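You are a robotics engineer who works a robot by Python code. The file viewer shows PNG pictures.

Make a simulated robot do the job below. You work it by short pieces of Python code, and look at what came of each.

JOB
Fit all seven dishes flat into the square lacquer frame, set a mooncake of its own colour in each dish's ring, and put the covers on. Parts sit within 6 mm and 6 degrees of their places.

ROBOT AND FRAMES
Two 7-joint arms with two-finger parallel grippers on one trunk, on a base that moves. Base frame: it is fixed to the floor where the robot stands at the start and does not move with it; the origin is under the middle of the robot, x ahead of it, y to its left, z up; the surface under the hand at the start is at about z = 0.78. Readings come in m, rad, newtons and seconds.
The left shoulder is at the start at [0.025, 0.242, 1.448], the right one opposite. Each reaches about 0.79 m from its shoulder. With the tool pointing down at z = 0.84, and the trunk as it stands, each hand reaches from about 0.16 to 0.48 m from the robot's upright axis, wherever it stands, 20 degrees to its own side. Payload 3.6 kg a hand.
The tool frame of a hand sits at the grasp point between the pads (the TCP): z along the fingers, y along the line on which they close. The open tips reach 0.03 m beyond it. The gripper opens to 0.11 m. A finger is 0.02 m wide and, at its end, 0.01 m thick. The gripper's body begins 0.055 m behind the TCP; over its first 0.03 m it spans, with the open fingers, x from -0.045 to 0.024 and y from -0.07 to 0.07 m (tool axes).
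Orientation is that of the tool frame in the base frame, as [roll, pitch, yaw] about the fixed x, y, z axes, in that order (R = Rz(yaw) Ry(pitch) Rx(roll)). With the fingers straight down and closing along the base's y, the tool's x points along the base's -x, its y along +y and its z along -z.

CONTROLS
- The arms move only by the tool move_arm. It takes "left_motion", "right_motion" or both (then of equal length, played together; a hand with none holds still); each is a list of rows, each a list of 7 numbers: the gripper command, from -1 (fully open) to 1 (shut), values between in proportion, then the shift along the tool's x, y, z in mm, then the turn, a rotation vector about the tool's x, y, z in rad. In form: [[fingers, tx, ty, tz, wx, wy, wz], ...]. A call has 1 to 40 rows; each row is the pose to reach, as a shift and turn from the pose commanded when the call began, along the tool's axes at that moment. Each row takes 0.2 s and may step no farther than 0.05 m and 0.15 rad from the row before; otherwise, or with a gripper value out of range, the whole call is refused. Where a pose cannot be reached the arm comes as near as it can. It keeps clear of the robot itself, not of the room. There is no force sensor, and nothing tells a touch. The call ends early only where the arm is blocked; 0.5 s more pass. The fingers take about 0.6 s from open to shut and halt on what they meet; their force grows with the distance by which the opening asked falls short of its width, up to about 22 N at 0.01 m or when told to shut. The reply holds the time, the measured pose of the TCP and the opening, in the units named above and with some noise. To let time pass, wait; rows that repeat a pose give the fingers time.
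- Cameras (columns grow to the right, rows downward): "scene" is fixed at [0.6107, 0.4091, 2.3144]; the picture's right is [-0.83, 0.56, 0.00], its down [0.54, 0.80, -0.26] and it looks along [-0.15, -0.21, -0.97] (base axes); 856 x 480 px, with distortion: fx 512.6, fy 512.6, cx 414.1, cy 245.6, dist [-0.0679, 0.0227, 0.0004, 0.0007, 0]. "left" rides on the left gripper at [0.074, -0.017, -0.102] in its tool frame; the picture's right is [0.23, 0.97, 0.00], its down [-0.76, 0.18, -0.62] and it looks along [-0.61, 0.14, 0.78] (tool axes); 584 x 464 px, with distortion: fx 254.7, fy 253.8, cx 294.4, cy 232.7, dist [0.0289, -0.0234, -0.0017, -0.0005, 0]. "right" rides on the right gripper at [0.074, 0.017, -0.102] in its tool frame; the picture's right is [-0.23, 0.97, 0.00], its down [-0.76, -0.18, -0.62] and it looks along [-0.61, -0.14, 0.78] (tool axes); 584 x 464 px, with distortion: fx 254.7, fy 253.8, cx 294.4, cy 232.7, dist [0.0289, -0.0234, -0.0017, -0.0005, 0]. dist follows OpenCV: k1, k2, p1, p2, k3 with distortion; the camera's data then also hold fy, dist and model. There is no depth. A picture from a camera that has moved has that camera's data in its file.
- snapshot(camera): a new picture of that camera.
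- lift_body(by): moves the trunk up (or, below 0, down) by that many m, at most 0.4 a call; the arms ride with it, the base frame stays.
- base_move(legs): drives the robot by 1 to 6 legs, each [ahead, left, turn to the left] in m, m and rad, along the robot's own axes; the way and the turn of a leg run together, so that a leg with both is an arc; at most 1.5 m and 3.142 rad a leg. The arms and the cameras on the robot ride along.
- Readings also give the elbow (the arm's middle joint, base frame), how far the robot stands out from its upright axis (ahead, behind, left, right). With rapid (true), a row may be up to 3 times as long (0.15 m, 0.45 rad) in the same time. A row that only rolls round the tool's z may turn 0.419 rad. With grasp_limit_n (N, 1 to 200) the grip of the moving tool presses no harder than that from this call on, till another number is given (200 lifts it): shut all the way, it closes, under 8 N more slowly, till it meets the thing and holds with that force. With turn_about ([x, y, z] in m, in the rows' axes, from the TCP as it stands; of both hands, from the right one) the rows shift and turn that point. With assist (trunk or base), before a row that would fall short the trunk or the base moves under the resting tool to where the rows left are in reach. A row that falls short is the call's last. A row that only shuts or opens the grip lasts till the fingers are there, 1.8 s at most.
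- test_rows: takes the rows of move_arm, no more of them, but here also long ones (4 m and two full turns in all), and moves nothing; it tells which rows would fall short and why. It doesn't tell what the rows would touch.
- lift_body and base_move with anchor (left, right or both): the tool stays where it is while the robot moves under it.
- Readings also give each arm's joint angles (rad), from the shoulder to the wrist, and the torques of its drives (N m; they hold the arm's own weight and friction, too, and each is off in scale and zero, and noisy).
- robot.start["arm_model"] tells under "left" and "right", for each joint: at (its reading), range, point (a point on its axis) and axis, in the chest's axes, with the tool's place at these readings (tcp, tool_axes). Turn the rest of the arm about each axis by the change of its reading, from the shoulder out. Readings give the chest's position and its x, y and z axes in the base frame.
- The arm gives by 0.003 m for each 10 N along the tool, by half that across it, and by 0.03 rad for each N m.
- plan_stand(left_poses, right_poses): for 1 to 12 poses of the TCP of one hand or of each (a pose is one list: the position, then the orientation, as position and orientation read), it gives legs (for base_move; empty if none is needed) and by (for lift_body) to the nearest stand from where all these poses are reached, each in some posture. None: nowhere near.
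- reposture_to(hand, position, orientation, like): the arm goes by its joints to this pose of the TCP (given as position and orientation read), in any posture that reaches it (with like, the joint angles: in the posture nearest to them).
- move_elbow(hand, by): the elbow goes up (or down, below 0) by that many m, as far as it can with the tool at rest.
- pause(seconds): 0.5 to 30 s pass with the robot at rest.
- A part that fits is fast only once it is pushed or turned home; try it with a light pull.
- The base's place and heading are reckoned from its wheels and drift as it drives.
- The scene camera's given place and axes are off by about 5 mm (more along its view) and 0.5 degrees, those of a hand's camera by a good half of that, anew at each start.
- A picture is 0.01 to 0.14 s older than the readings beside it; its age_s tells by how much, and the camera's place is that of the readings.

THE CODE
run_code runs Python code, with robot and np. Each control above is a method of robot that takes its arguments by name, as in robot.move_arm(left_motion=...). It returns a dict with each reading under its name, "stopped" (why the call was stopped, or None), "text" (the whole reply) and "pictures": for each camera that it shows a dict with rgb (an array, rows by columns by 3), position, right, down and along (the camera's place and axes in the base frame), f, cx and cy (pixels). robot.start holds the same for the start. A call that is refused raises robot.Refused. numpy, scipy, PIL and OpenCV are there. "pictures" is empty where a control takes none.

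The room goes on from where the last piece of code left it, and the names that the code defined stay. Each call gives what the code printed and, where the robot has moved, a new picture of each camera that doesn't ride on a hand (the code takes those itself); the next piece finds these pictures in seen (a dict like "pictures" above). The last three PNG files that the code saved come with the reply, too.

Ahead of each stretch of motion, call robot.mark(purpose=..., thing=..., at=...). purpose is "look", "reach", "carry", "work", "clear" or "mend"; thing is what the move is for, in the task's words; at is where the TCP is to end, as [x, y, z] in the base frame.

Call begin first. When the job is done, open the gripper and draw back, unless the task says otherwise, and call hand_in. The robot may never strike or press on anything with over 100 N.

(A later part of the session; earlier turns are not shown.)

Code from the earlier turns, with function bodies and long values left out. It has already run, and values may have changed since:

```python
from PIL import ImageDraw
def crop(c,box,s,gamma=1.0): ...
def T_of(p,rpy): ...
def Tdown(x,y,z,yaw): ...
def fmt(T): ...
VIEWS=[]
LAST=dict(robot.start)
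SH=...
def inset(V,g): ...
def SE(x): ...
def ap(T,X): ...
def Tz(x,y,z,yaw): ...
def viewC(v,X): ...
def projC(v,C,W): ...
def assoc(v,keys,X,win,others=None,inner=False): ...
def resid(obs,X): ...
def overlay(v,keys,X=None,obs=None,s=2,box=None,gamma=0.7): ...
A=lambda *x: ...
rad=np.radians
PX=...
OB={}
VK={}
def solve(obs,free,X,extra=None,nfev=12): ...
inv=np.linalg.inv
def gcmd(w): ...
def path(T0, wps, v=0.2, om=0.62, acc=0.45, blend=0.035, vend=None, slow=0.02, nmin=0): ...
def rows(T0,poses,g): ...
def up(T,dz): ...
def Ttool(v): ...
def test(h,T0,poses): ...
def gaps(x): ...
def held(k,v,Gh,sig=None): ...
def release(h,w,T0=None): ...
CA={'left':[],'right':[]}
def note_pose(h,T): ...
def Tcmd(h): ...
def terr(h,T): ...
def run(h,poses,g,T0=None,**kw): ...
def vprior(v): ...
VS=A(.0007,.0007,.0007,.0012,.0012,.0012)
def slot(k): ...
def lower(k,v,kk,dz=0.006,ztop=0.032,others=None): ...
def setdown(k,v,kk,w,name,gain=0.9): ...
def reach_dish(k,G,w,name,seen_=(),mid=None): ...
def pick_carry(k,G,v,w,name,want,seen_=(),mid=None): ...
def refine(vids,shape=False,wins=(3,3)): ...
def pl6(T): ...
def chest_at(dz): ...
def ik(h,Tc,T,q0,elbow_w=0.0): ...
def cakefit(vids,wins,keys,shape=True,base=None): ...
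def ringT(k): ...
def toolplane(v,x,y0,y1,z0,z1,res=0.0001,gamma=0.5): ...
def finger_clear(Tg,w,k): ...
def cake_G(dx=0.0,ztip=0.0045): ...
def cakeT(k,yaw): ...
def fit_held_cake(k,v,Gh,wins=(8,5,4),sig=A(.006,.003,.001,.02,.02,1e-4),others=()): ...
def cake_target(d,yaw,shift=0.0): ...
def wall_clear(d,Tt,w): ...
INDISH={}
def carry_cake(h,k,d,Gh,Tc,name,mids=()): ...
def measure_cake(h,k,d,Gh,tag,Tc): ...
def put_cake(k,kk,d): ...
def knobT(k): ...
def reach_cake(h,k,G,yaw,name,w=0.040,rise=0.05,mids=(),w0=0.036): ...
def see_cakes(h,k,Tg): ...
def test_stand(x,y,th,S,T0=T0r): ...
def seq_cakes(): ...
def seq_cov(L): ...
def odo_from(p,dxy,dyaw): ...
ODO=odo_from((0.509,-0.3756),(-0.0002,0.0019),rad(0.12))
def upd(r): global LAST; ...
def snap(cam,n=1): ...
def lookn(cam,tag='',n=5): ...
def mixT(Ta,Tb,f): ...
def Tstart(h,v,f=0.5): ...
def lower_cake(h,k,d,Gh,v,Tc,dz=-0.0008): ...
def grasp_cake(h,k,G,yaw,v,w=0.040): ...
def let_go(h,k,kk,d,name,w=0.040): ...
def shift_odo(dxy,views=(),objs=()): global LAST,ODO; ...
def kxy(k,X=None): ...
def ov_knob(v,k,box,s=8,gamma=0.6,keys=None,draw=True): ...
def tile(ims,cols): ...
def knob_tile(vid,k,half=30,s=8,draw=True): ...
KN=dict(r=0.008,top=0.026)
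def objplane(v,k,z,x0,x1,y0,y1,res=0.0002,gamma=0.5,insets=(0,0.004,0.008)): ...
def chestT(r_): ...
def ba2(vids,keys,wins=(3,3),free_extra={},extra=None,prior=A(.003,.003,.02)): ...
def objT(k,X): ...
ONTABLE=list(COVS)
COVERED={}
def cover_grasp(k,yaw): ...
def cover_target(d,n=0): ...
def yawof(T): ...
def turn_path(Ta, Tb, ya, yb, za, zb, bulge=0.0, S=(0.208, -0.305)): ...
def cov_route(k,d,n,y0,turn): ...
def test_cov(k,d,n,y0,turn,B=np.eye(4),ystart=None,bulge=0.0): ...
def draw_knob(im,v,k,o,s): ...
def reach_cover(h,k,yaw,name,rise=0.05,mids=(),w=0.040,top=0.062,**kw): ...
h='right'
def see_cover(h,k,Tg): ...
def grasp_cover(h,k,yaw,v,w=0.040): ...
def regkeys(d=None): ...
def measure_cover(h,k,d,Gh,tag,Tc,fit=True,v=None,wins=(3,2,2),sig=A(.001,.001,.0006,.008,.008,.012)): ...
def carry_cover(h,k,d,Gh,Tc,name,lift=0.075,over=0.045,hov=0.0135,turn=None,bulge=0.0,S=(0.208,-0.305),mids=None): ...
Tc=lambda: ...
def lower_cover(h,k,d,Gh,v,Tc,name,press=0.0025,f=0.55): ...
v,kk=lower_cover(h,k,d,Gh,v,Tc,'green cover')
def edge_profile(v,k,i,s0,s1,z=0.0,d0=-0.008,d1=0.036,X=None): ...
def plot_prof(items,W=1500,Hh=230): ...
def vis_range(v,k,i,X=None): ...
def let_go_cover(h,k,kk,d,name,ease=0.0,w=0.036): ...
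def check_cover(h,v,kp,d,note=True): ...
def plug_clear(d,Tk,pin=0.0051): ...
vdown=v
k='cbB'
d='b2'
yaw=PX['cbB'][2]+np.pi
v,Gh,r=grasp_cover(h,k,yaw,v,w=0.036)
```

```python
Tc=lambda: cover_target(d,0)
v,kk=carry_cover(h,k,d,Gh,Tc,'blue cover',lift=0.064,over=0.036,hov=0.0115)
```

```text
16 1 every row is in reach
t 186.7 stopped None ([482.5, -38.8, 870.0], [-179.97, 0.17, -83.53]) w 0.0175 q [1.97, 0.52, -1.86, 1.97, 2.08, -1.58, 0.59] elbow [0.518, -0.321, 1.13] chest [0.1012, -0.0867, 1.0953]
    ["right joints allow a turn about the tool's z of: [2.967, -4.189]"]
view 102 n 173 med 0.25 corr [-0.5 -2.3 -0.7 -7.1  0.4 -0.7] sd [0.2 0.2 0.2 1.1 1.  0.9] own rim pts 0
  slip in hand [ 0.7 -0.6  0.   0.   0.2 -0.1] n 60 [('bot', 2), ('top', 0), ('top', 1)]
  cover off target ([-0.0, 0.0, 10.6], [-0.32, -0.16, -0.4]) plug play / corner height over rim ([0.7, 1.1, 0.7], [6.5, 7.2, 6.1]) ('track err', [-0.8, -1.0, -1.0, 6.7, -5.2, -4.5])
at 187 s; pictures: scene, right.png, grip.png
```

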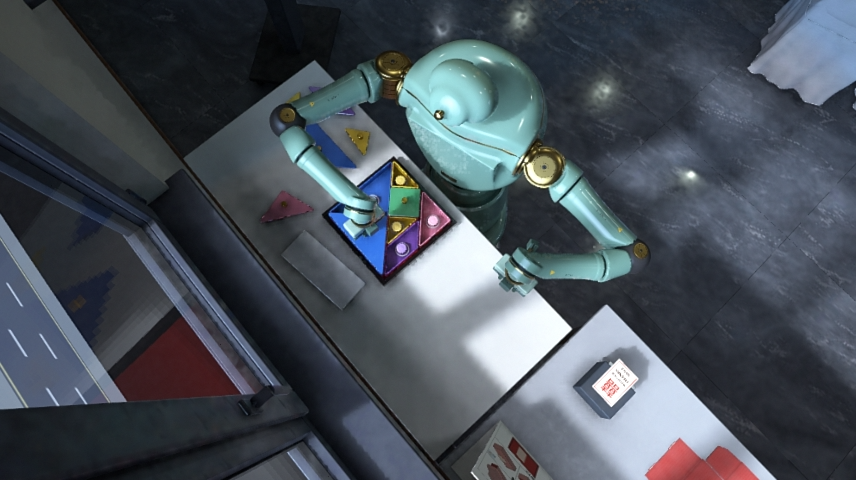

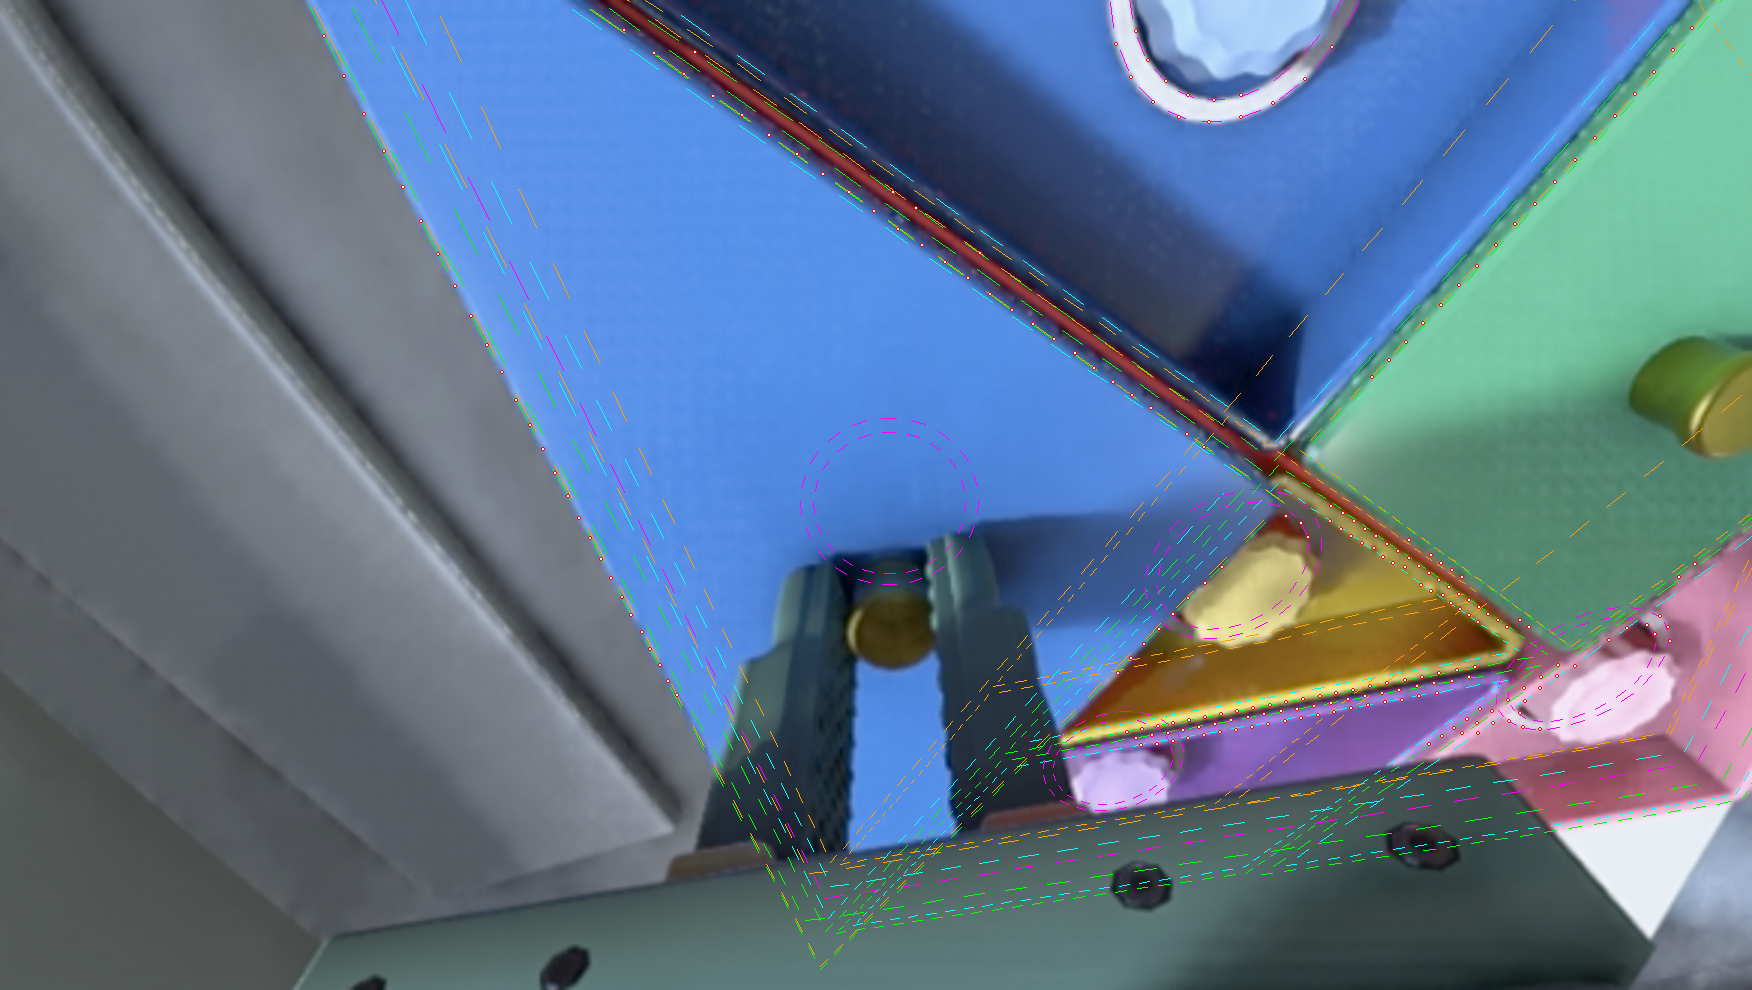

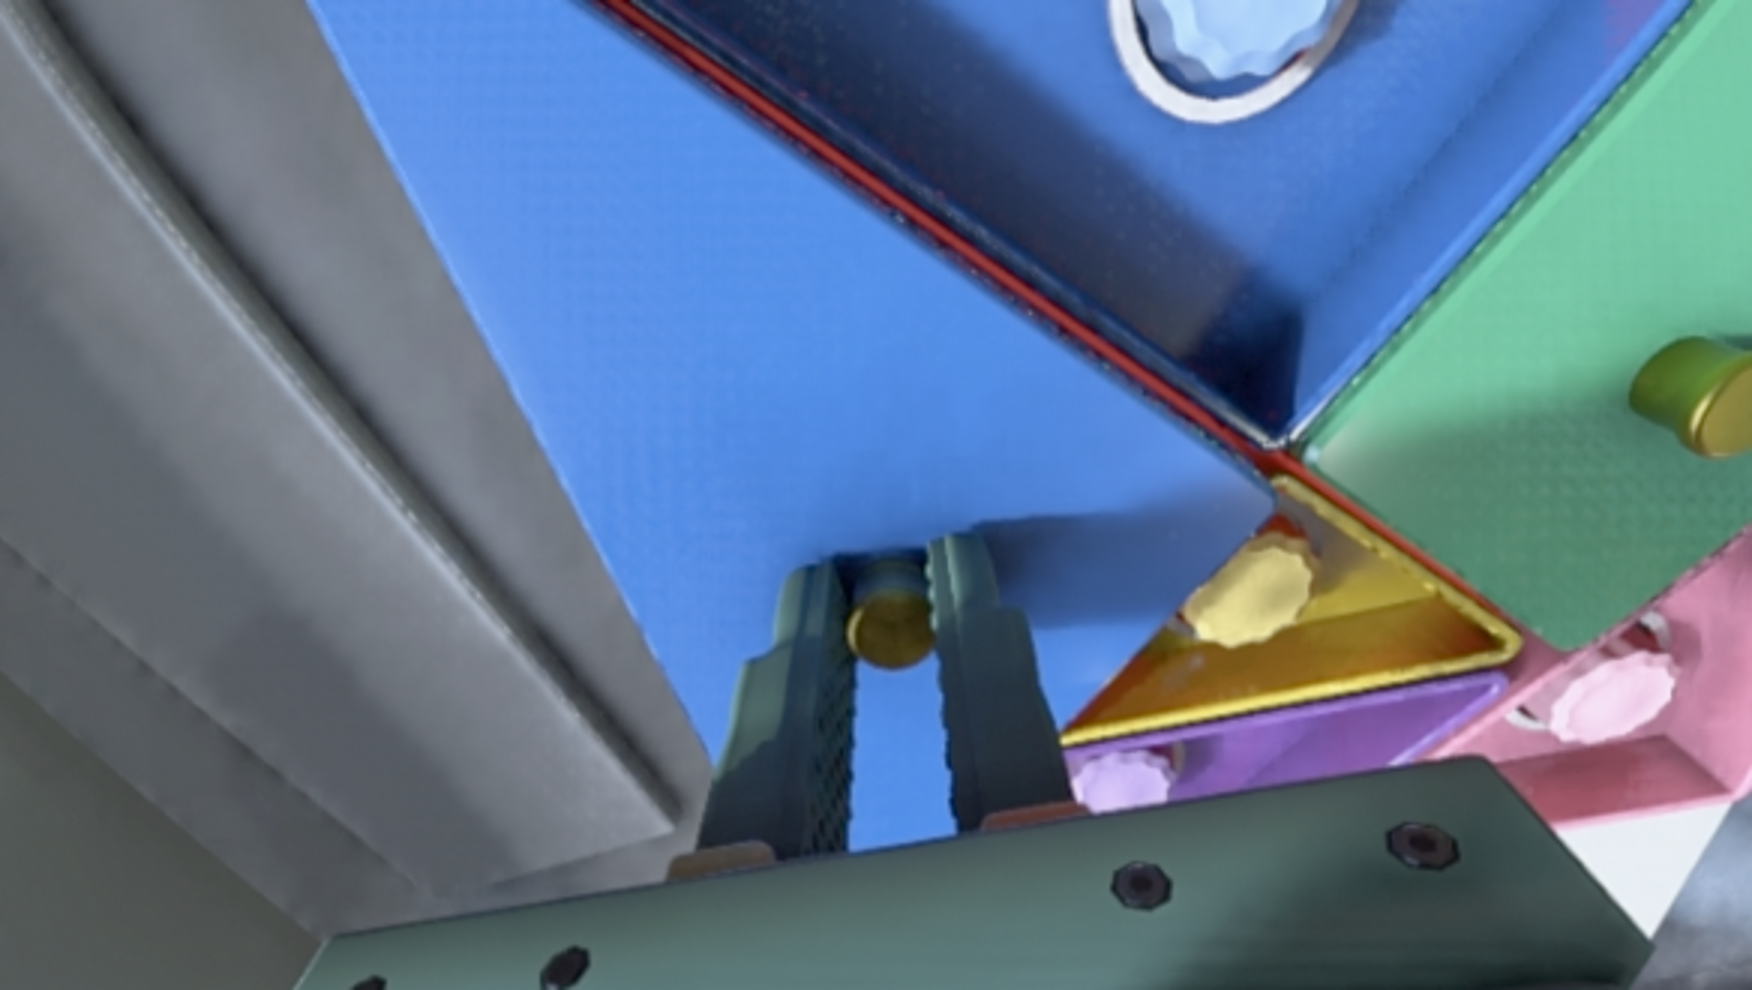

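```python
def good_obs(obs,wc=0.5):
    out=[]
    for o in obs:
        if OB[o['k']]['kind']=='cover':
            if o['key'][0]!='top' or wc==0: continue
            o=dict(o,w=wc)
        out.append(o)
    return out
def register(v,rk,Gh=None,kk=None,wc=0.5,rs=1.3,wins=(6,4,3,3),skip=()):
    v['VS']=VS*A(2,2,2,rs,rs,rs); PX['view%d'%v['id']]=vprior(v)
    for win in wins:
        if kk: OB[kk]['T0']=Ttool(v)@inv(Gh)
        obs=good_obs([o for o in assoc(v,rk,PX,win,others=VK[v['id']],inner=True) if (o['k'],o['key'][0]) not in skip],wc); sd=solve(obs,{'view%d'%v['id']:(vprior(v),v['VS'])},PX,nfev=4)
    if kk: OB[kk]['T0']=Ttool(v)@inv(Gh)
    return obs,sd['view%d'%v['id']]
for wc,rs in [(1,2),(0.5,2),(0,2),(0.5,1),(0,1),(0,0.5)]:
    obs,sd=register(v,regkeys(),Gh,kk,wc,rs); rr=np.concatenate(resid(obs,PX))
    print(wc,rs,len(rr),'med %.2f'%np.median(np.abs(rr)),(PX['view%d'%v['id']]*1000).round(1),fmt(inv(Tc())@objT(kk,PX)),plug_clear(d,objT(kk,PX)))
print([(o['k'],o['key'],len(o['s']),round(float(np.median(r_)),2)) for o,r_ in zip(obs,resid(obs,PX))])
overlay(v,['b1P','b2P','y2P','puP','pkP','cgrP',kk],obs=obs,s=6,box=(300,0,584,290)).save('right.png')
```

```text
1 2 156 med 0.26 [-0.4 -2.1 -0.8 -6.3 -0.1 -1.2] ([0.0, 0.1, 10.7], [-0.35, -0.11, -0.4]) ([0.7, 1.0, 0.7], [6.7, 7.2, 6.2])
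0.5 2 149 med 0.27 [-0.6 -2.  -0.7 -5.2  0.4 -0.2] ([0.0, 0.0, 10.6], [-0.28, -0.06, -0.42]) ([0.6, 1.1, 0.7], [6.7, 7.0, 6.3])
0 2 147 med 0.26 [-0.6 -2.  -0.7 -5.1  0.5 -0.1] ([0.0, -0.0, 10.6], [-0.27, -0.06, -0.42]) ([0.6, 1.1, 0.7], [6.7, 6.9, 6.3])
0.5 1 153 med 0.28 [-0.6 -1.4 -0.7 -2.4  0.4 -0.1] ([0.1, -0.0, 10.7], [-0.24, 0.09, -0.43]) ([0.6, 1.0, 0.7], [7.1, 6.7, 6.4])
0 1 151 med 0.28 [-0.6 -1.4 -0.7 -2.3  0.4 -0.1] ([0.1, -0.0, 10.7], [-0.23, 0.1, -0.43]) ([0.6, 1.0, 0.7], [7.1, 6.7, 6.4])
0 0.5 149 med 0.27 [-0.5 -1.1 -0.7 -0.7  0.2 -0. ] ([0.1, -0.0, 10.8], [-0.22, 0.19, -0.44]) ([0.5, 1.0, 0.7], [7.3, 6.5, 6.5])
[('b1P', ('top', 1), 9, -0.1), ('b1P', ('ro', 0), 9, 0.01), ('b1P', ('ri', 0), 6, -0.54), ('y2P', ('top', 0), 22, 0.07), ('y2P', ('top', 1), 18, 0.77), ('y2P', ('in', 1), 15, -0.15), ('y2P', ('ri', 0), 2, 0.3), ('pkP', ('top', 0), 7, -0.71), ('pkP', ('in', 0), 8, 0.0), ('pkP', ('ro', 0), 6, -0.12), ('pkP', ('ri', 0), 3, 0.06), ('puP', ('top', 1), 4, 0.0), ('puP', ('top', 2), 21, -0.09), ('puP', ('in', 2), 19, -0.4)]
at 187 s; pictures: right.png
```

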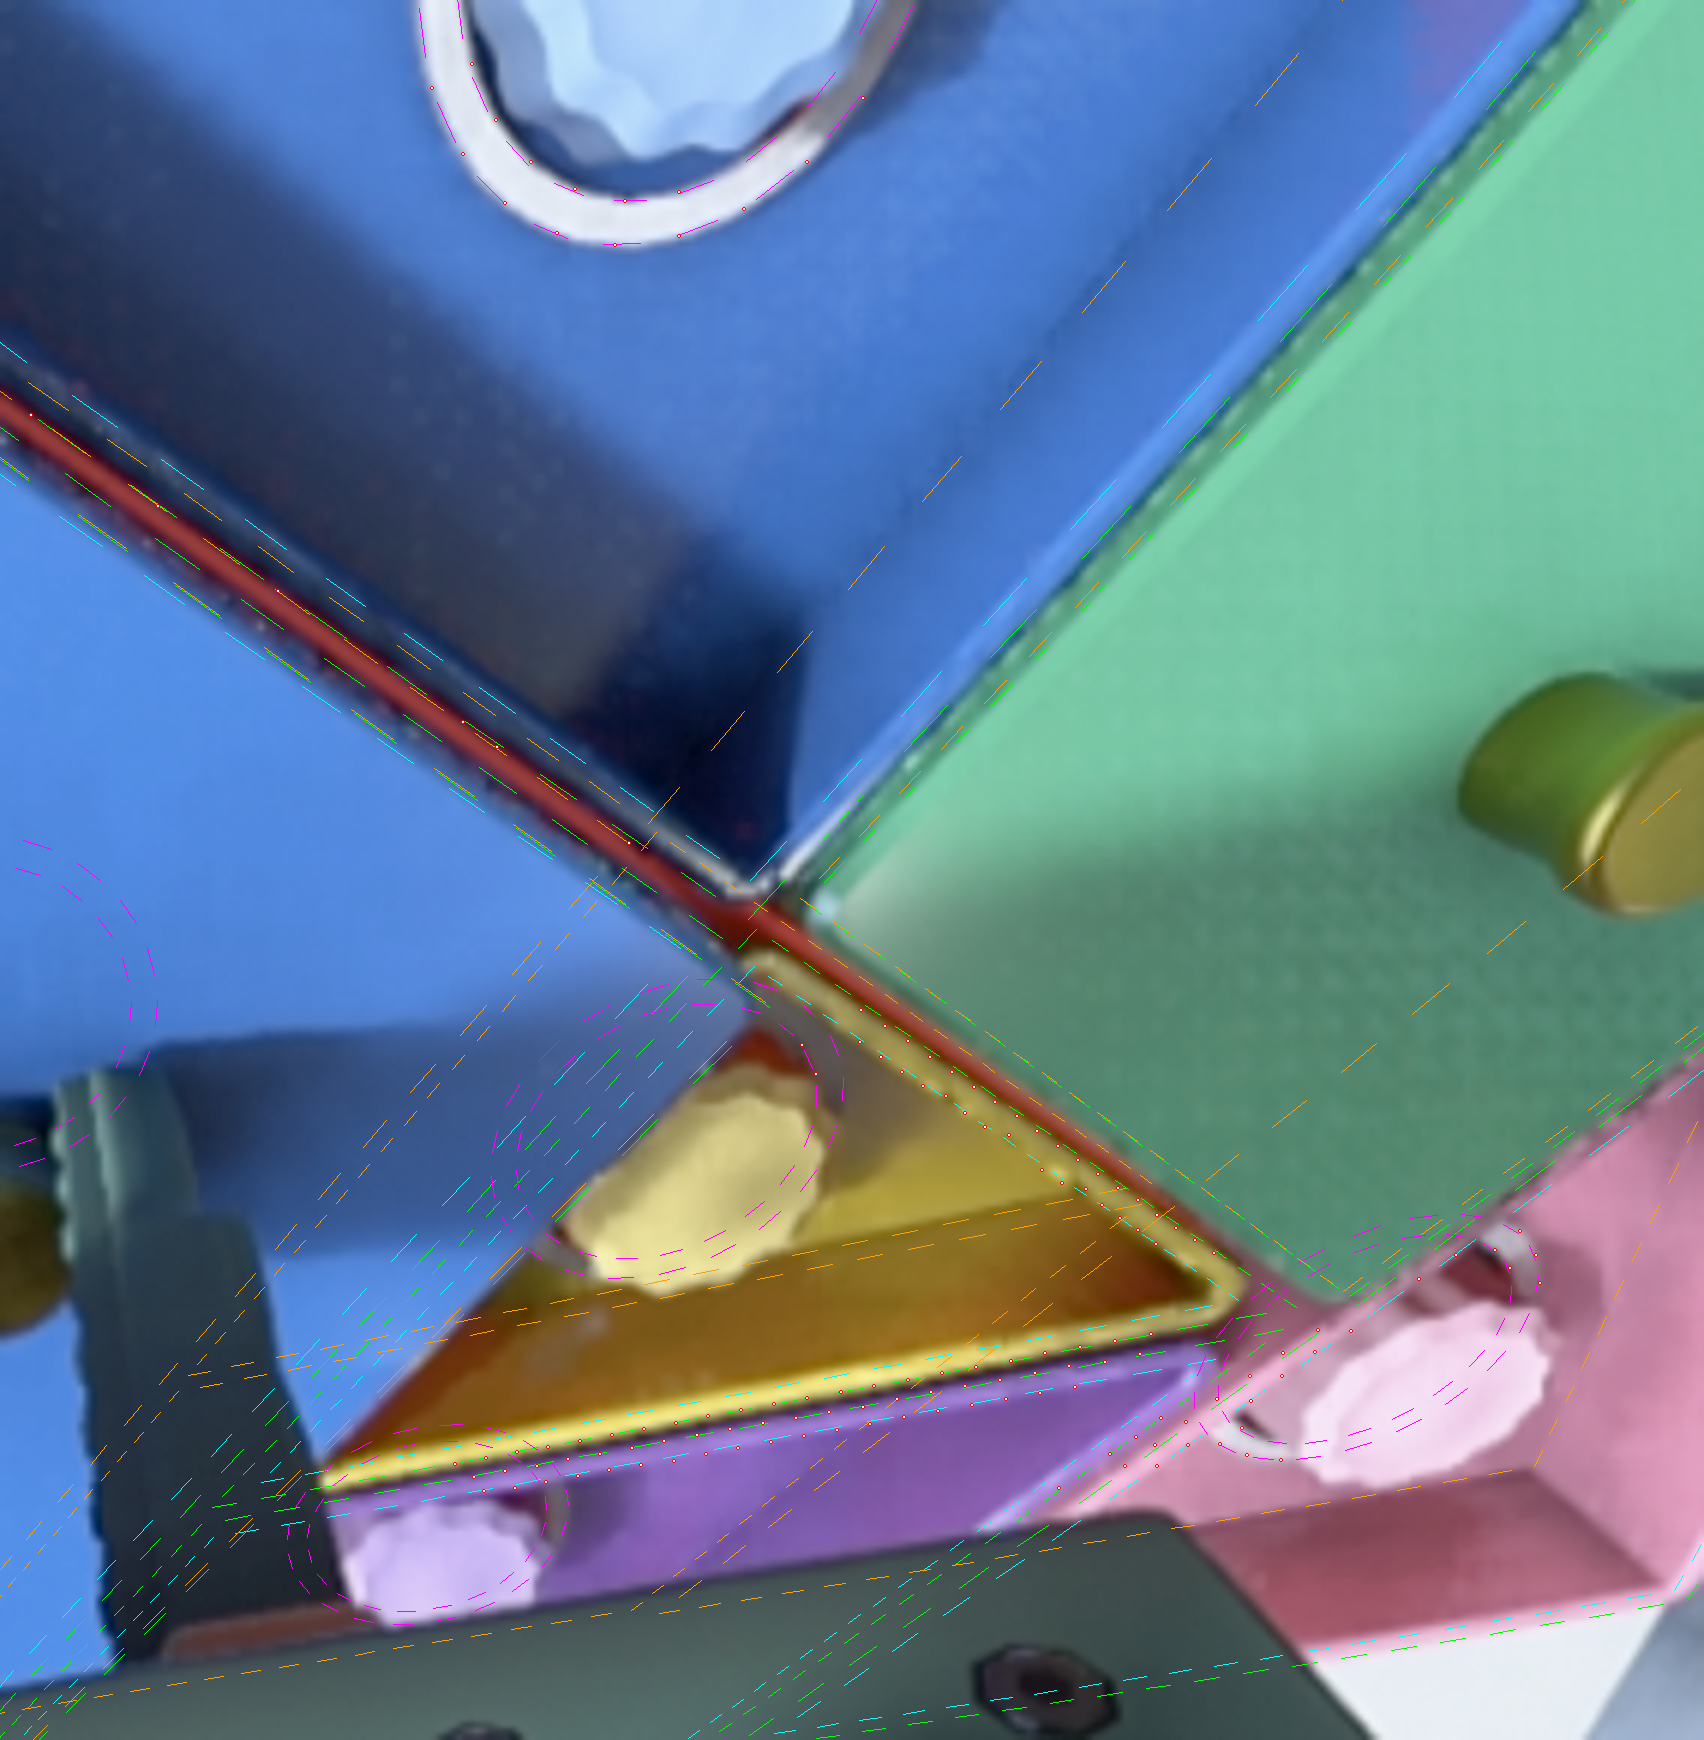

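```python
def measure_cover(h,k,d,Gh,tag,Tc,fit=True,v=None,wins=(3,2,2),sig=A(.001,.001,.0006,.008,.008,.012),note=True):
    v=v or lookn(h,tag); kk=held(k,v,Gh,sig); rk=regkeys(); VK[v['id']]=rk+[kk]+[c for j,c in INDISH.items() if j not in COVERED]+ONTABLE
    obs,sd=register(v,rk,Gh,kk,0.5,1.2)
    rr=np.concatenate(resid(obs,PX)); Tt=Ttool(v); o2=[]
    if note: note_pose(h,Tt)
    D0=inv(Tc())@objT(kk,PX)
    if fit:
        for win in wins:
            o2=assoc(v,[kk],PX,win,others=[kk])
            if o2: solve(o2,{kk:(np.zeros(6),sig)},PX,nfev=4)
    Dk=inv(Tc())@objT(kk,PX)
    print('view',v['id'],'n',len(rr),'med %.2f'%np.median(np.abs(rr)),'corr',(PX['view%d'%v['id']]*1000).round(1),'sd',(sd*1000).round(1),'own rim pts',sum(len(o['s']) for o in obs if o['k']==d+'P'))
    print('  without slip',fmt(D0),'slip in hand',(PX[kk]*[1000,1000,1000,57.3,57.3,57.3]).round(1),'n',sum(len(o['s']) for o in o2),sorted(set(o['key'] for o in o2)))
    print('  cover off target',fmt(Dk),'plug play / corner height over rim',plug_clear(d,objT(kk,PX)),terr(h,Tt))
    im=overlay(v,rk+[kk],obs=obs+o2,s=3,box=(0,0,584,330))
    for j in [kk]+list(COVERED.values()): draw_knob(im,v,j,(0,0),3)
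    im.save(h+'.png'); crop(v,(0,0,584,330),3,0.7).save('grip.png'); return v,kk
def lower_cover(h,k,d,Gh,v,Tc,name,press=0.002,f=0.25):
    T0=Tstart(h,v,f); Tp=Tc()@Gh; h0=T0[2,3]-Tp[2,3]
    robot.mark(purpose='work',thing=name,at=up(Tp,-press)[:3,3].tolist())
    pl=path(T0,[up(Tp,max(h0-0.002,0.007)),up(Tp,-press)],v=0.02,blend=0.001,vend=0.015,slow=0.005)
    q0=np.array(LAST[h+'_joint torques'])
    r=run(h,pl,1,T0); print('rows',len(pl),'torque change',(np.array(r[h+'_joint torques'])-q0).round(2))
    CA[h].pop()
    return measure_cover(h,k,d,Gh,'down '+d,Tc,sig=A(.001,.001,.0005,.015,.015,.015),note=False)
def draw_knob(im,v,k,o,s):
    dr=ImageDraw.Draw(im); C=viewC(v,PX); T=objT(k,PX); c=kxy(k); t=np.linspace(0,2*np.pi,25)
    for z,r_ in ((0.008,0.007),(KN['top'],KN['r'])):
        uv=(projC(v,C,ap(T,np.c_[c[0]+r_*np.cos(t),c[1]+r_*np.sin(t),0*t+z]))+0.5-o)*s
        for p in uv: dr.ellipse([p[0]-1,p[1]-1,p[0]+1,p[1]+1],fill=(0,255,255))
obs,sd=register(v,regkeys(),Gh,kk,0.5,1.0)
Gh=inv(objT(kk,PX))@Ttool(v); print(fmt(Gh))
v,kk=lower_cover(h,k,d,Gh,v,Tc,'blue cover')
```

```text
([-1.3, 11.2, 42.5], [179.93, 0.35, 179.59])
t 187.8 stopped None ([482.0, -39.6, 860.3], [179.68, 0.4, -83.02]) w 0.0175 q [1.94, 0.52, -1.86, 1.96, 2.05, -1.57, 0.57] elbow [0.521, -0.321, 1.12] chest [0.1007, -0.0866, 1.0955]
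    ["right joints allow a turn about the tool's z of: [2.967, -4.189]"]
rows 4 torque change [-2.35 -0.01 -1.54 -0.38 -0.32 -0.25 -0.03]
view 103 n 187 med 0.31 corr [-2.3 -1.2  0.1  1.  -0.6 -4.3] sd [0.2 0.2 0.1 1.  0.7 0.6] own rim pts 0
  without slip ([0.1, -0.2, 1.2], [-0.07, 0.04, 0.17]) slip in hand [-0.7  0.3  0.8  0.1 -0.4  0.2] n 63 [('bot', 2), ('top', 0), ('top', 1)]
  cover off target ([-0.6, 0.1, 2.0], [0.01, -0.32, 0.38]) plug play / corner height over rim ([0.8, 1.1, 0.6], [-2.7, -1.4, -2.0]) ('track err', [-0.4, -0.4, 2.5, 1.0, -4.5, -0.8])
at 188 s; pictures: scene, right.png, grip.png
```

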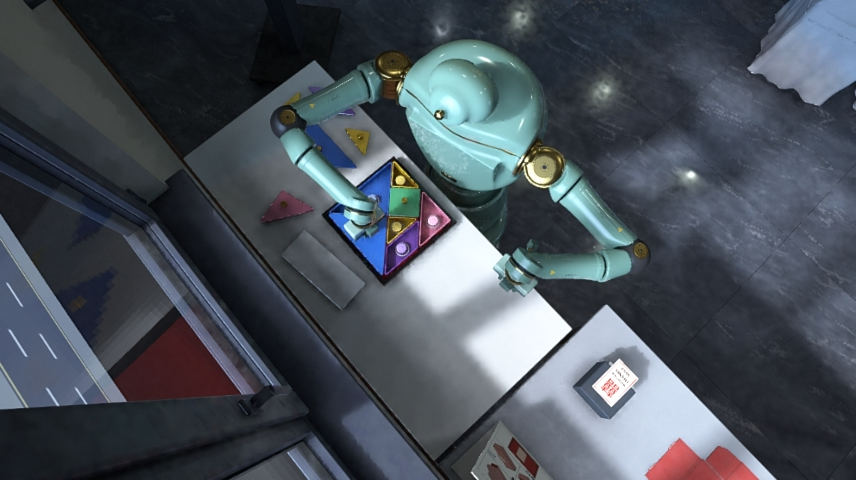

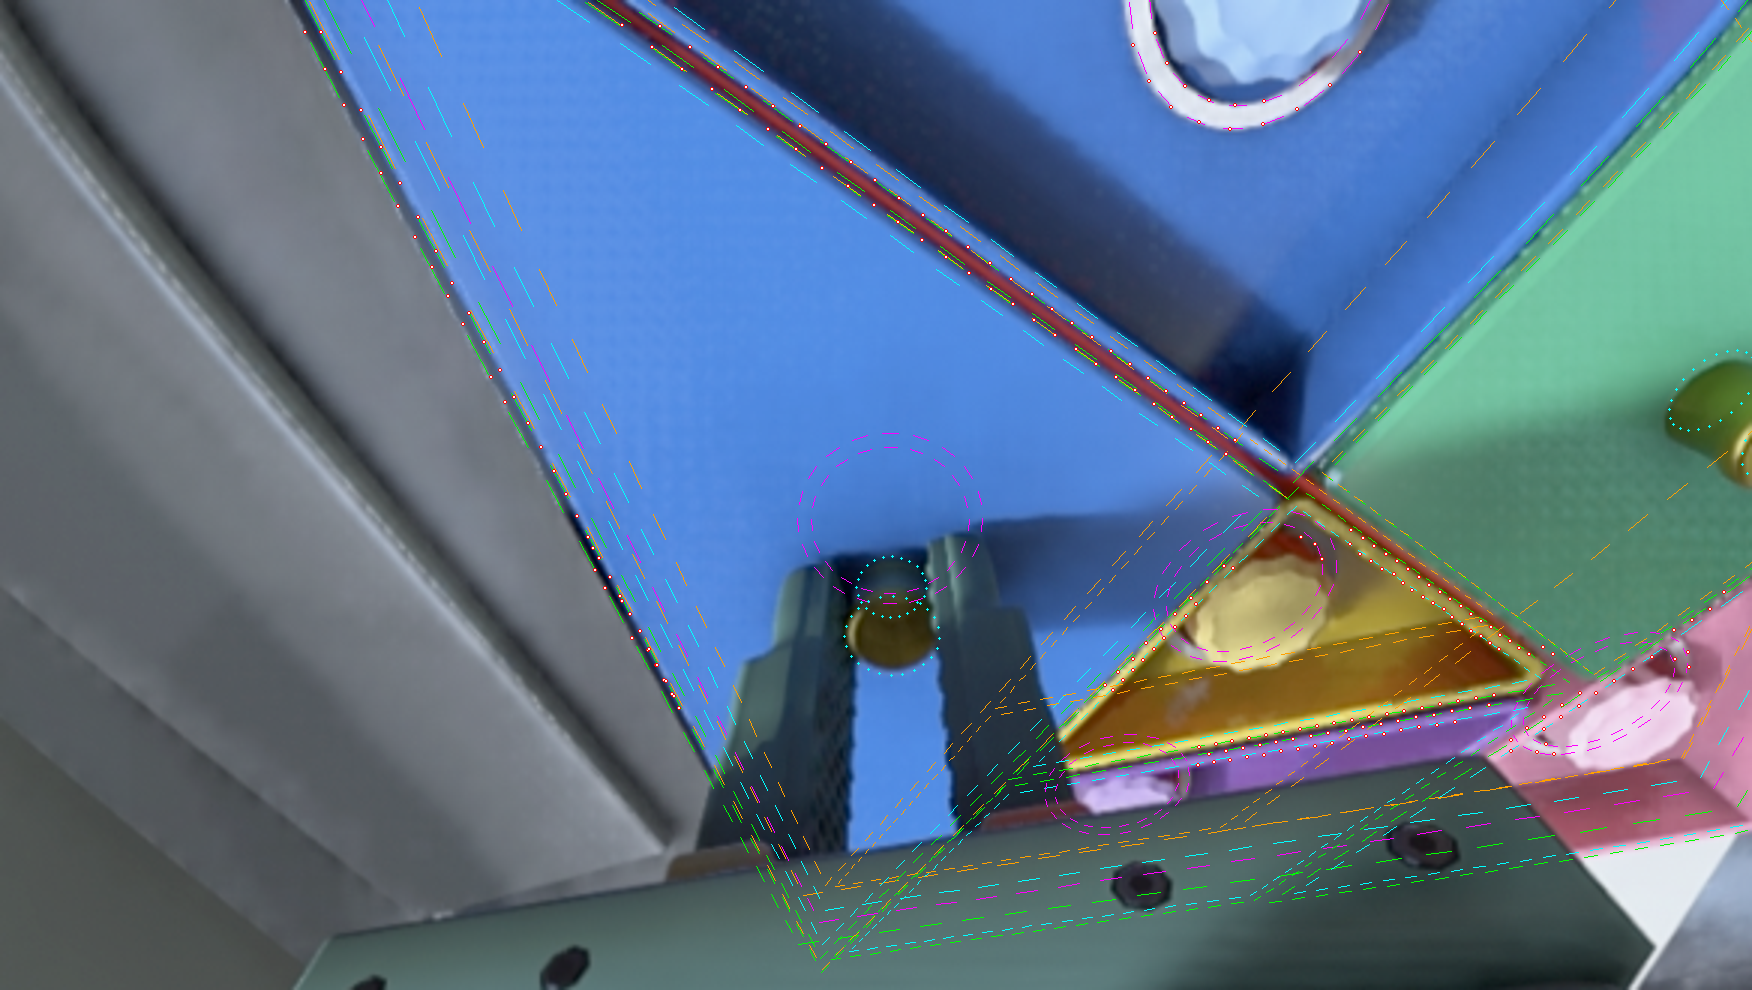

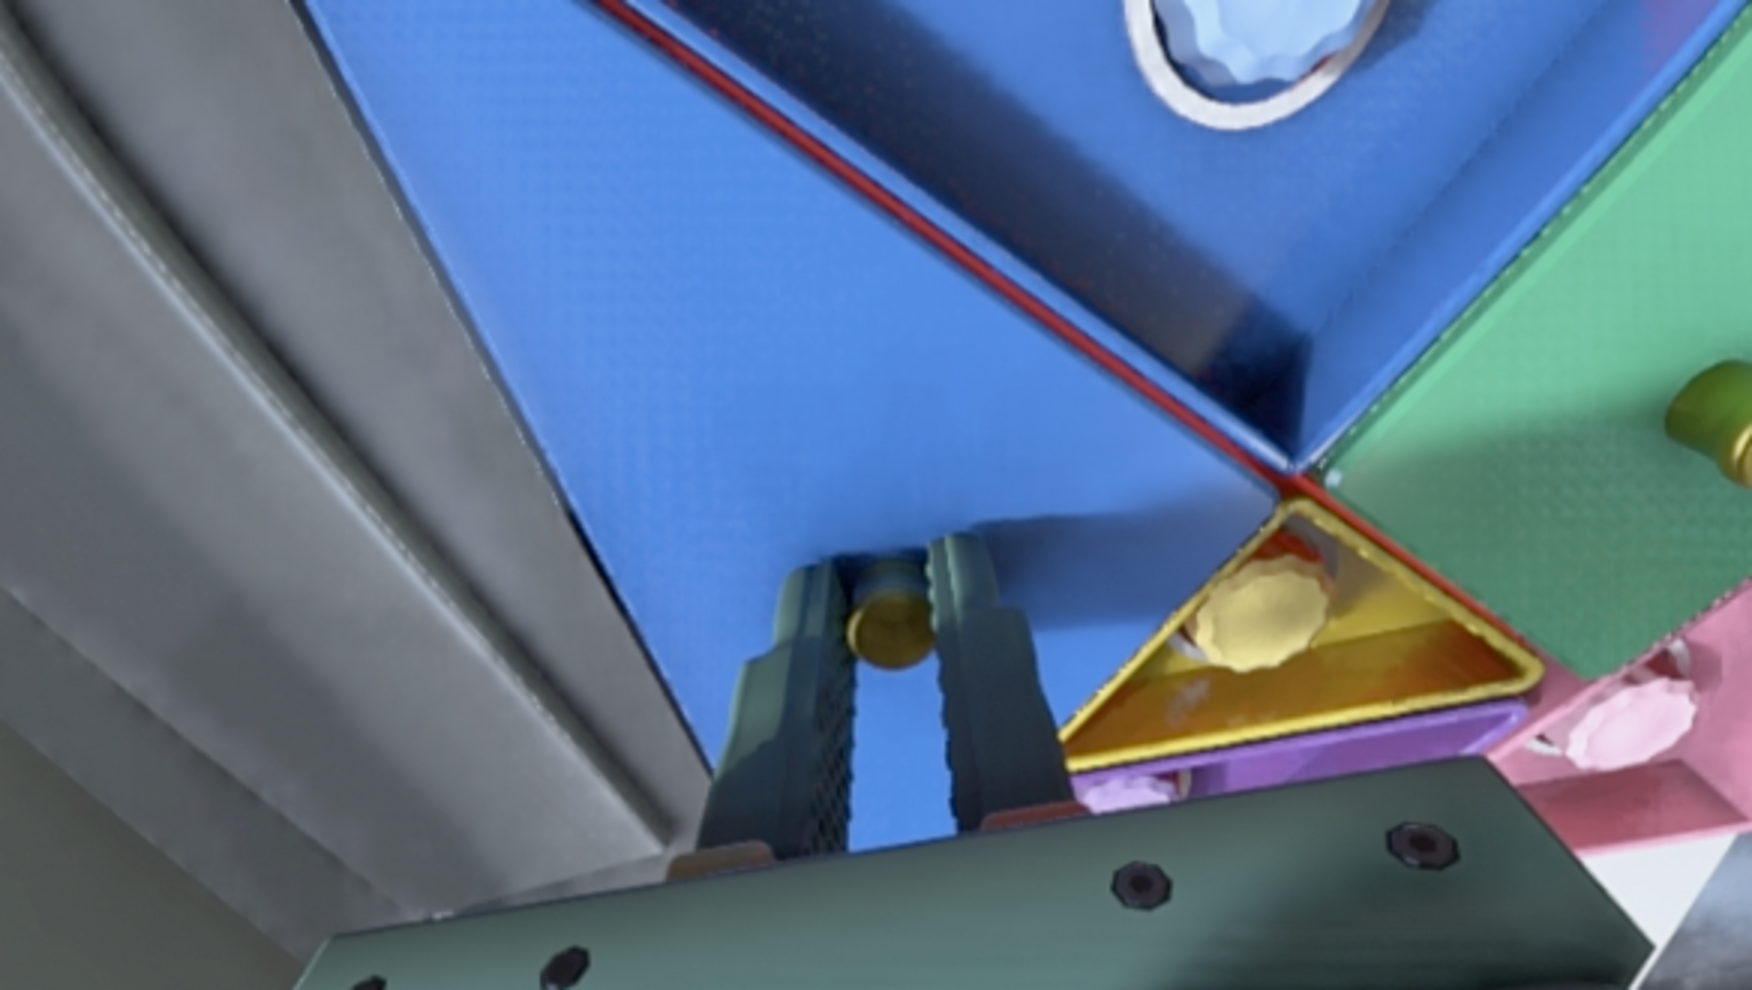

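```python
PX['pd']=A(0.0032)
def check_cover(h,v,kp,d,note=True):
    rk=regkeys(); VK[v['id']]=rk+[c for j,c in INDISH.items() if j not in COVERED]+ONTABLE
    obs,sd=register(v,[j for j in rk if j!=kp],None,None,0.5,1.2)
    if note: note_pose(h,Ttool(v))
    o3=good_obs(assoc(v,[kp],PX,2,others=[kp]),1.0)
    print('view',v['id'],fmt(Ttool(v)),'as set',plug_clear(d,objT(kp,PX)),'edge resid',[(o['key'],round(float(np.median(r_)),2)) for o,r_ in zip(o3,resid(o3,PX))],terr(h,Ttool(v)))
    im=overlay(v,rk,obs=obs+o3,s=3,box=(0,0,584,330)); draw_knob(im,v,kp,(0,0),3); im.save('rel.png'); return v
def let_go_cover(h,k,kk,d,name,ease=0.0,w=0.036,slip=0.3):
    T0=Tcmd(h); robot.mark(purpose='clear',thing=name,at=up(T0,0.05)[:3,3].tolist()); vd=VIEWS[-1]
    if ease: r=run(h,[up(T0,ease)]*2,gcmd(w),T0)
    else: r=release(h,w)
    T=OB[kk]['T0']@SE(slip*PX[kk]); kp=k+'P'; OB[kp]=dict(OB[k],base='dish'); PX[kp]=A(T[0,3],T[1,3],yawof(T)); COVERED[d]=kp
    v=lookn(h,'released '+k); check_cover(h,v,kp,d)
    tile([crop(vd,(90,0,500,300),2,0.7),crop(v,(90,0,500,300),2,0.7)],2).save('grip.png'); return v
v=let_go_cover(h,k,kk,d,'blue cover',ease=0.0)
T0=Tcmd(h)
for y0 in (340,355,370,385,400):
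    Tg,Tp,e=cov_route('cpk','pk',0,y0,-107)
    ps=[up(T0,.05),up(Tg,.06),Tg,up(Tg,.08),turn_path(Tg,Tp,rad(y0),rad(y0-107),Tg[2,3]+.08,Tp[2,3]+.045,0.03),up(Tp,.045),up(Tp,-0.003)]
    print(y0,y0-107,test(h,T0,ps)[:170])
```

```text
t 188.4 stopped None ([481.5, -38.6, 858.1], [179.68, 0.4, -83.02]) w 0.0364 q [1.94, 0.52, -1.86, 1.96, 2.05, -1.56, 0.57] elbow [0.518, -0.323, 1.119] chest [0.1009, -0.0867, 1.0953]
    ["right joints allow a turn about the tool's z of: [2.967, -4.189]"]
view 104 ([482.8, -39.9, 858.8], [179.92, 0.37, -82.91]) as set ([0.9, 1.2, 1.3], [-3.2, -3.2, -3.2]) edge resid [(('top', 0), -0.67), (('top', 1), 0.15)] ('track err', [-0.1, -0.1, 0.9, 1.8, -3.0, -1.4])
340 233 right hand would fall short: row 6, 7 (row 6: the arm would meet the robot's body; short by 0.017 m and 0.07 rad; the last pose is in reach with the trunk moved by 0.05 m
355 248 right hand would fall short: row 6, 7 (row 6: the arm would meet the robot's body; short by 0.004 m and 0.017 rad; the last pose is in reach with the trunk moved by 0.05 
370 263 every row is in reach
385 278 every row is in reach
400 293 every row is in reach
at 188 s; pictures: scene, rel.png, grip.png
```

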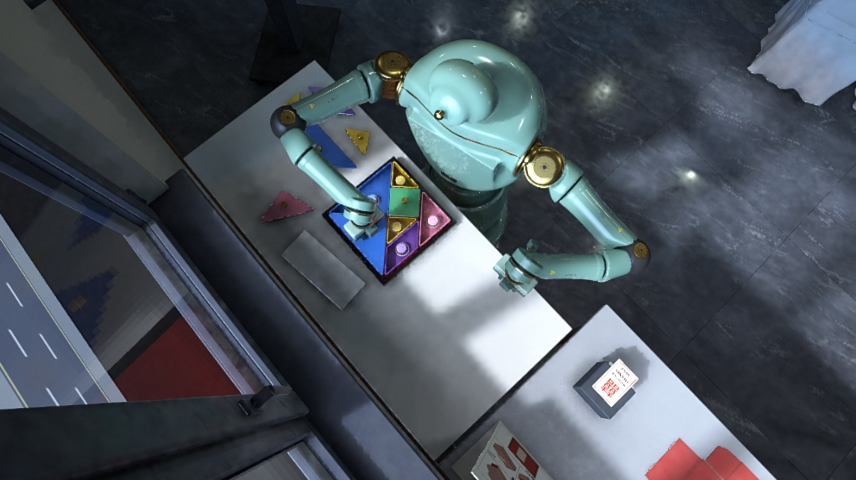

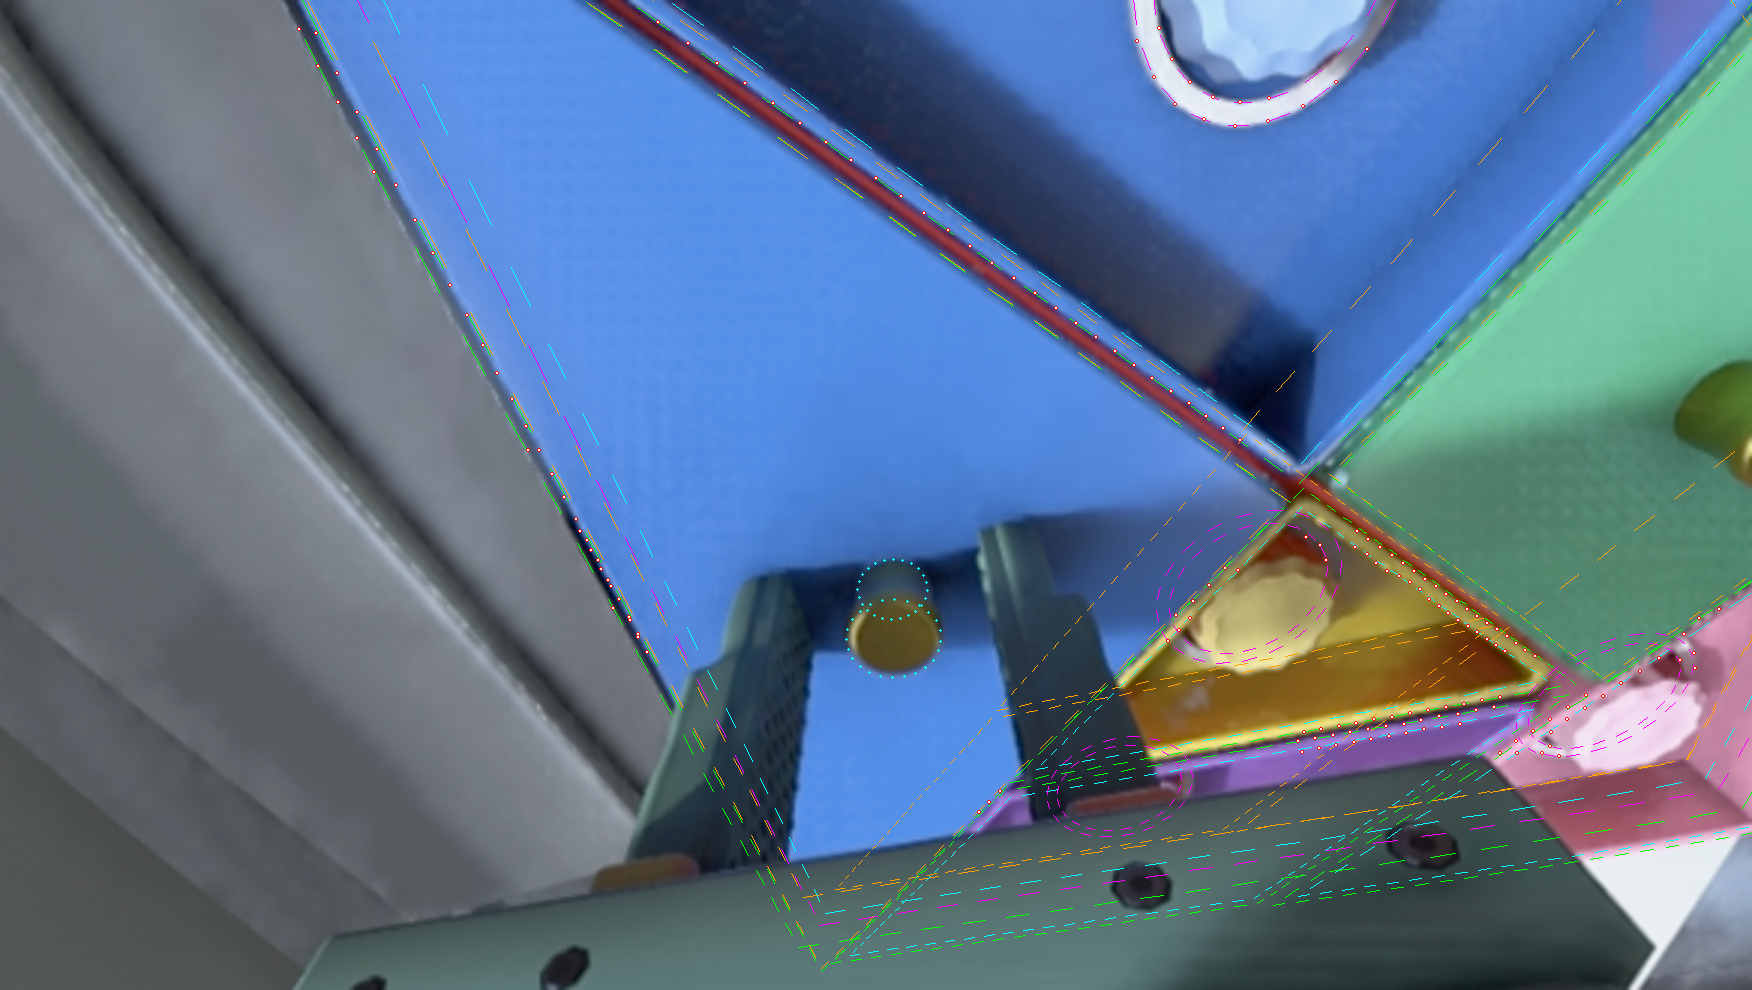

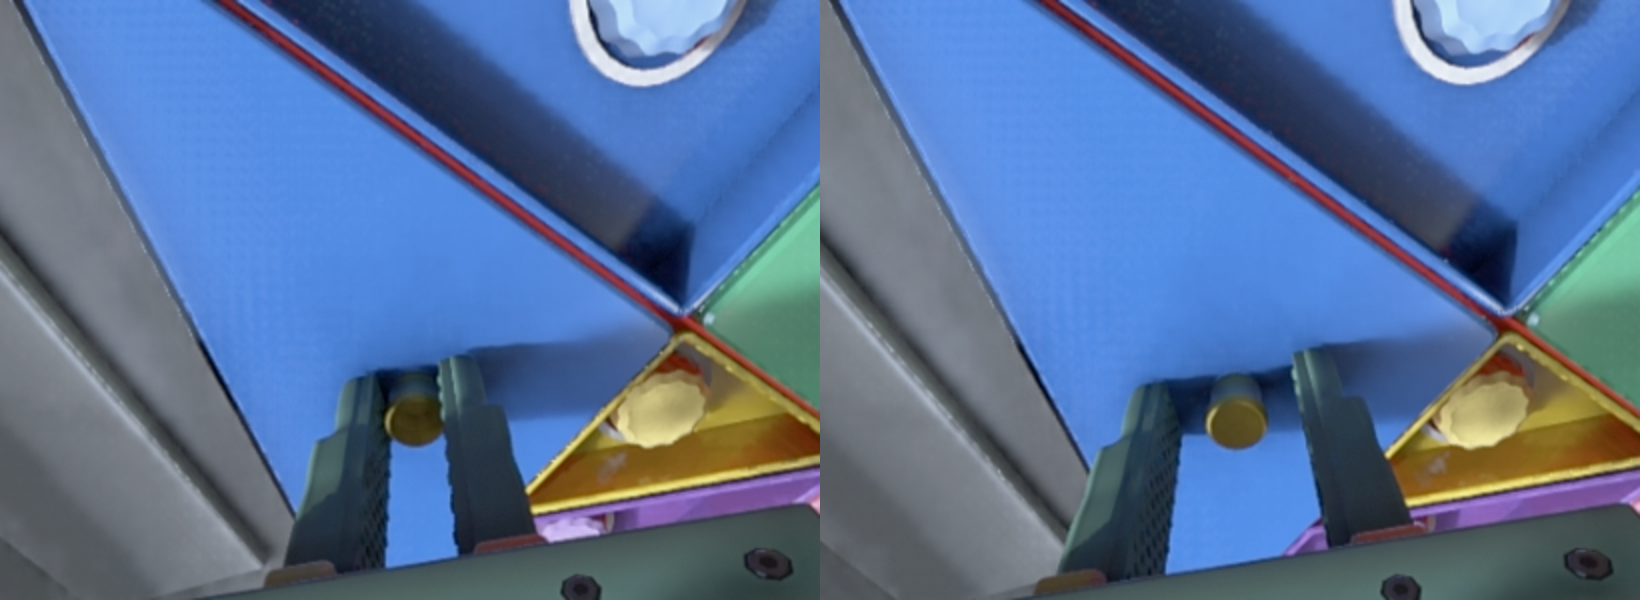

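```python
def chest_at(z):
    zs=[1.098,1.2695,1.4478]; x=np.polyval(np.polyfit(zs,[0.0853,0.0303,0.0052],2),z); p=np.polyval(np.polyfit(zs,[13.76,4.86,0.74],2),z); return T_of([x,0,z],[0,rad(p),0])
Bs=Tz(*LAST['robot x, y, heading'][:2],0,LAST['robot x, y, heading'][2])
def test_seq(dz):
    B=ODO@Bs@chest_at(1.098)@inv(ODO@Bs@chest_at(1.098+dz)); S=ap(ODO@Bs@chest_at(1.098+dz),[0.02,-0.242,0]); print('dz',dz,'shoulder',S.round(3))
    T0=Tcmd('right')
    for k_,d_,n,y0,turn in [('cpk','pk',0,340,-107),('cbA','b1',0,277,90),('cyB','y1',0,370,-93),('cyA','y2',0,270,97),('cpu','pu',0,340,-87)]:
        Tg,Tp,e=cov_route(k_,d_,n,y0,turn)
        ps=[Tdown(0.48,-0.25,0.90,rad((277+y0)/2)),up(Tg,.06),Tg,up(Tg,.08),turn_path(Tg,Tp,rad(y0),rad(y0+turn),Tg[2,3]+.08,Tp[2,3]+.045,0.05,S[:2]),up(Tp,.045),up(Tp,-0.003)]
        tt=robot.test_rows(right_motion=rows(T0,[B@p for p in ps],0)); tt=tt['text'] if isinstance(tt,dict) else tt
        print(' ',k_,[round(float(np.linalg.norm(p[:3,3]+[0,0,.19]-S)),3) for p in ps],tt[:150].replace('right hand would fall short','SHORT'))
for dz in (0.17,0.20): test_seq(dz)
```

```text
dz 0.17 shoulder [ 0.156 -0.322  1.266]
  cpk [0.376, 0.532, 0.556, 0.525, 0.458, 0.418, 0.44] every row is in reach
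  cbA [0.376, 0.364, 0.399, 0.353, 0.381, 0.366, 0.39] every row is in reach
  cyB [0.376, 0.433, 0.463, 0.424, 0.326, 0.295, 0.325] every row is in reach
  cyA [0.376, 0.258, 0.306, 0.244, 0.349, 0.429, 0.45] every row is in reach
  cpu [0.376, 0.323, 0.362, 0.311, 0.338, 0.492, 0.511] every row is in reach
dz 0.2 shoulder [ 0.15  -0.325  1.297]
  cpk [0.396, 0.549, 0.576, 0.541, 0.476, 0.435, 0.46] every row is in reach
  cbA [0.396, 0.385, 0.423, 0.374, 0.401, 0.386, 0.413] every row is in reach
  cyB [0.396, 0.45, 0.483, 0.441, 0.347, 0.318, 0.35] every row is in reach
  cyA [0.396, 0.285, 0.334, 0.27, 0.37, 0.447, 0.47] every row is in reach
  cpu [0.396, 0.344, 0.386, 0.331, 0.36, 0.509, 0.529] every row is in reach
at 188 s; pictures: scene
```

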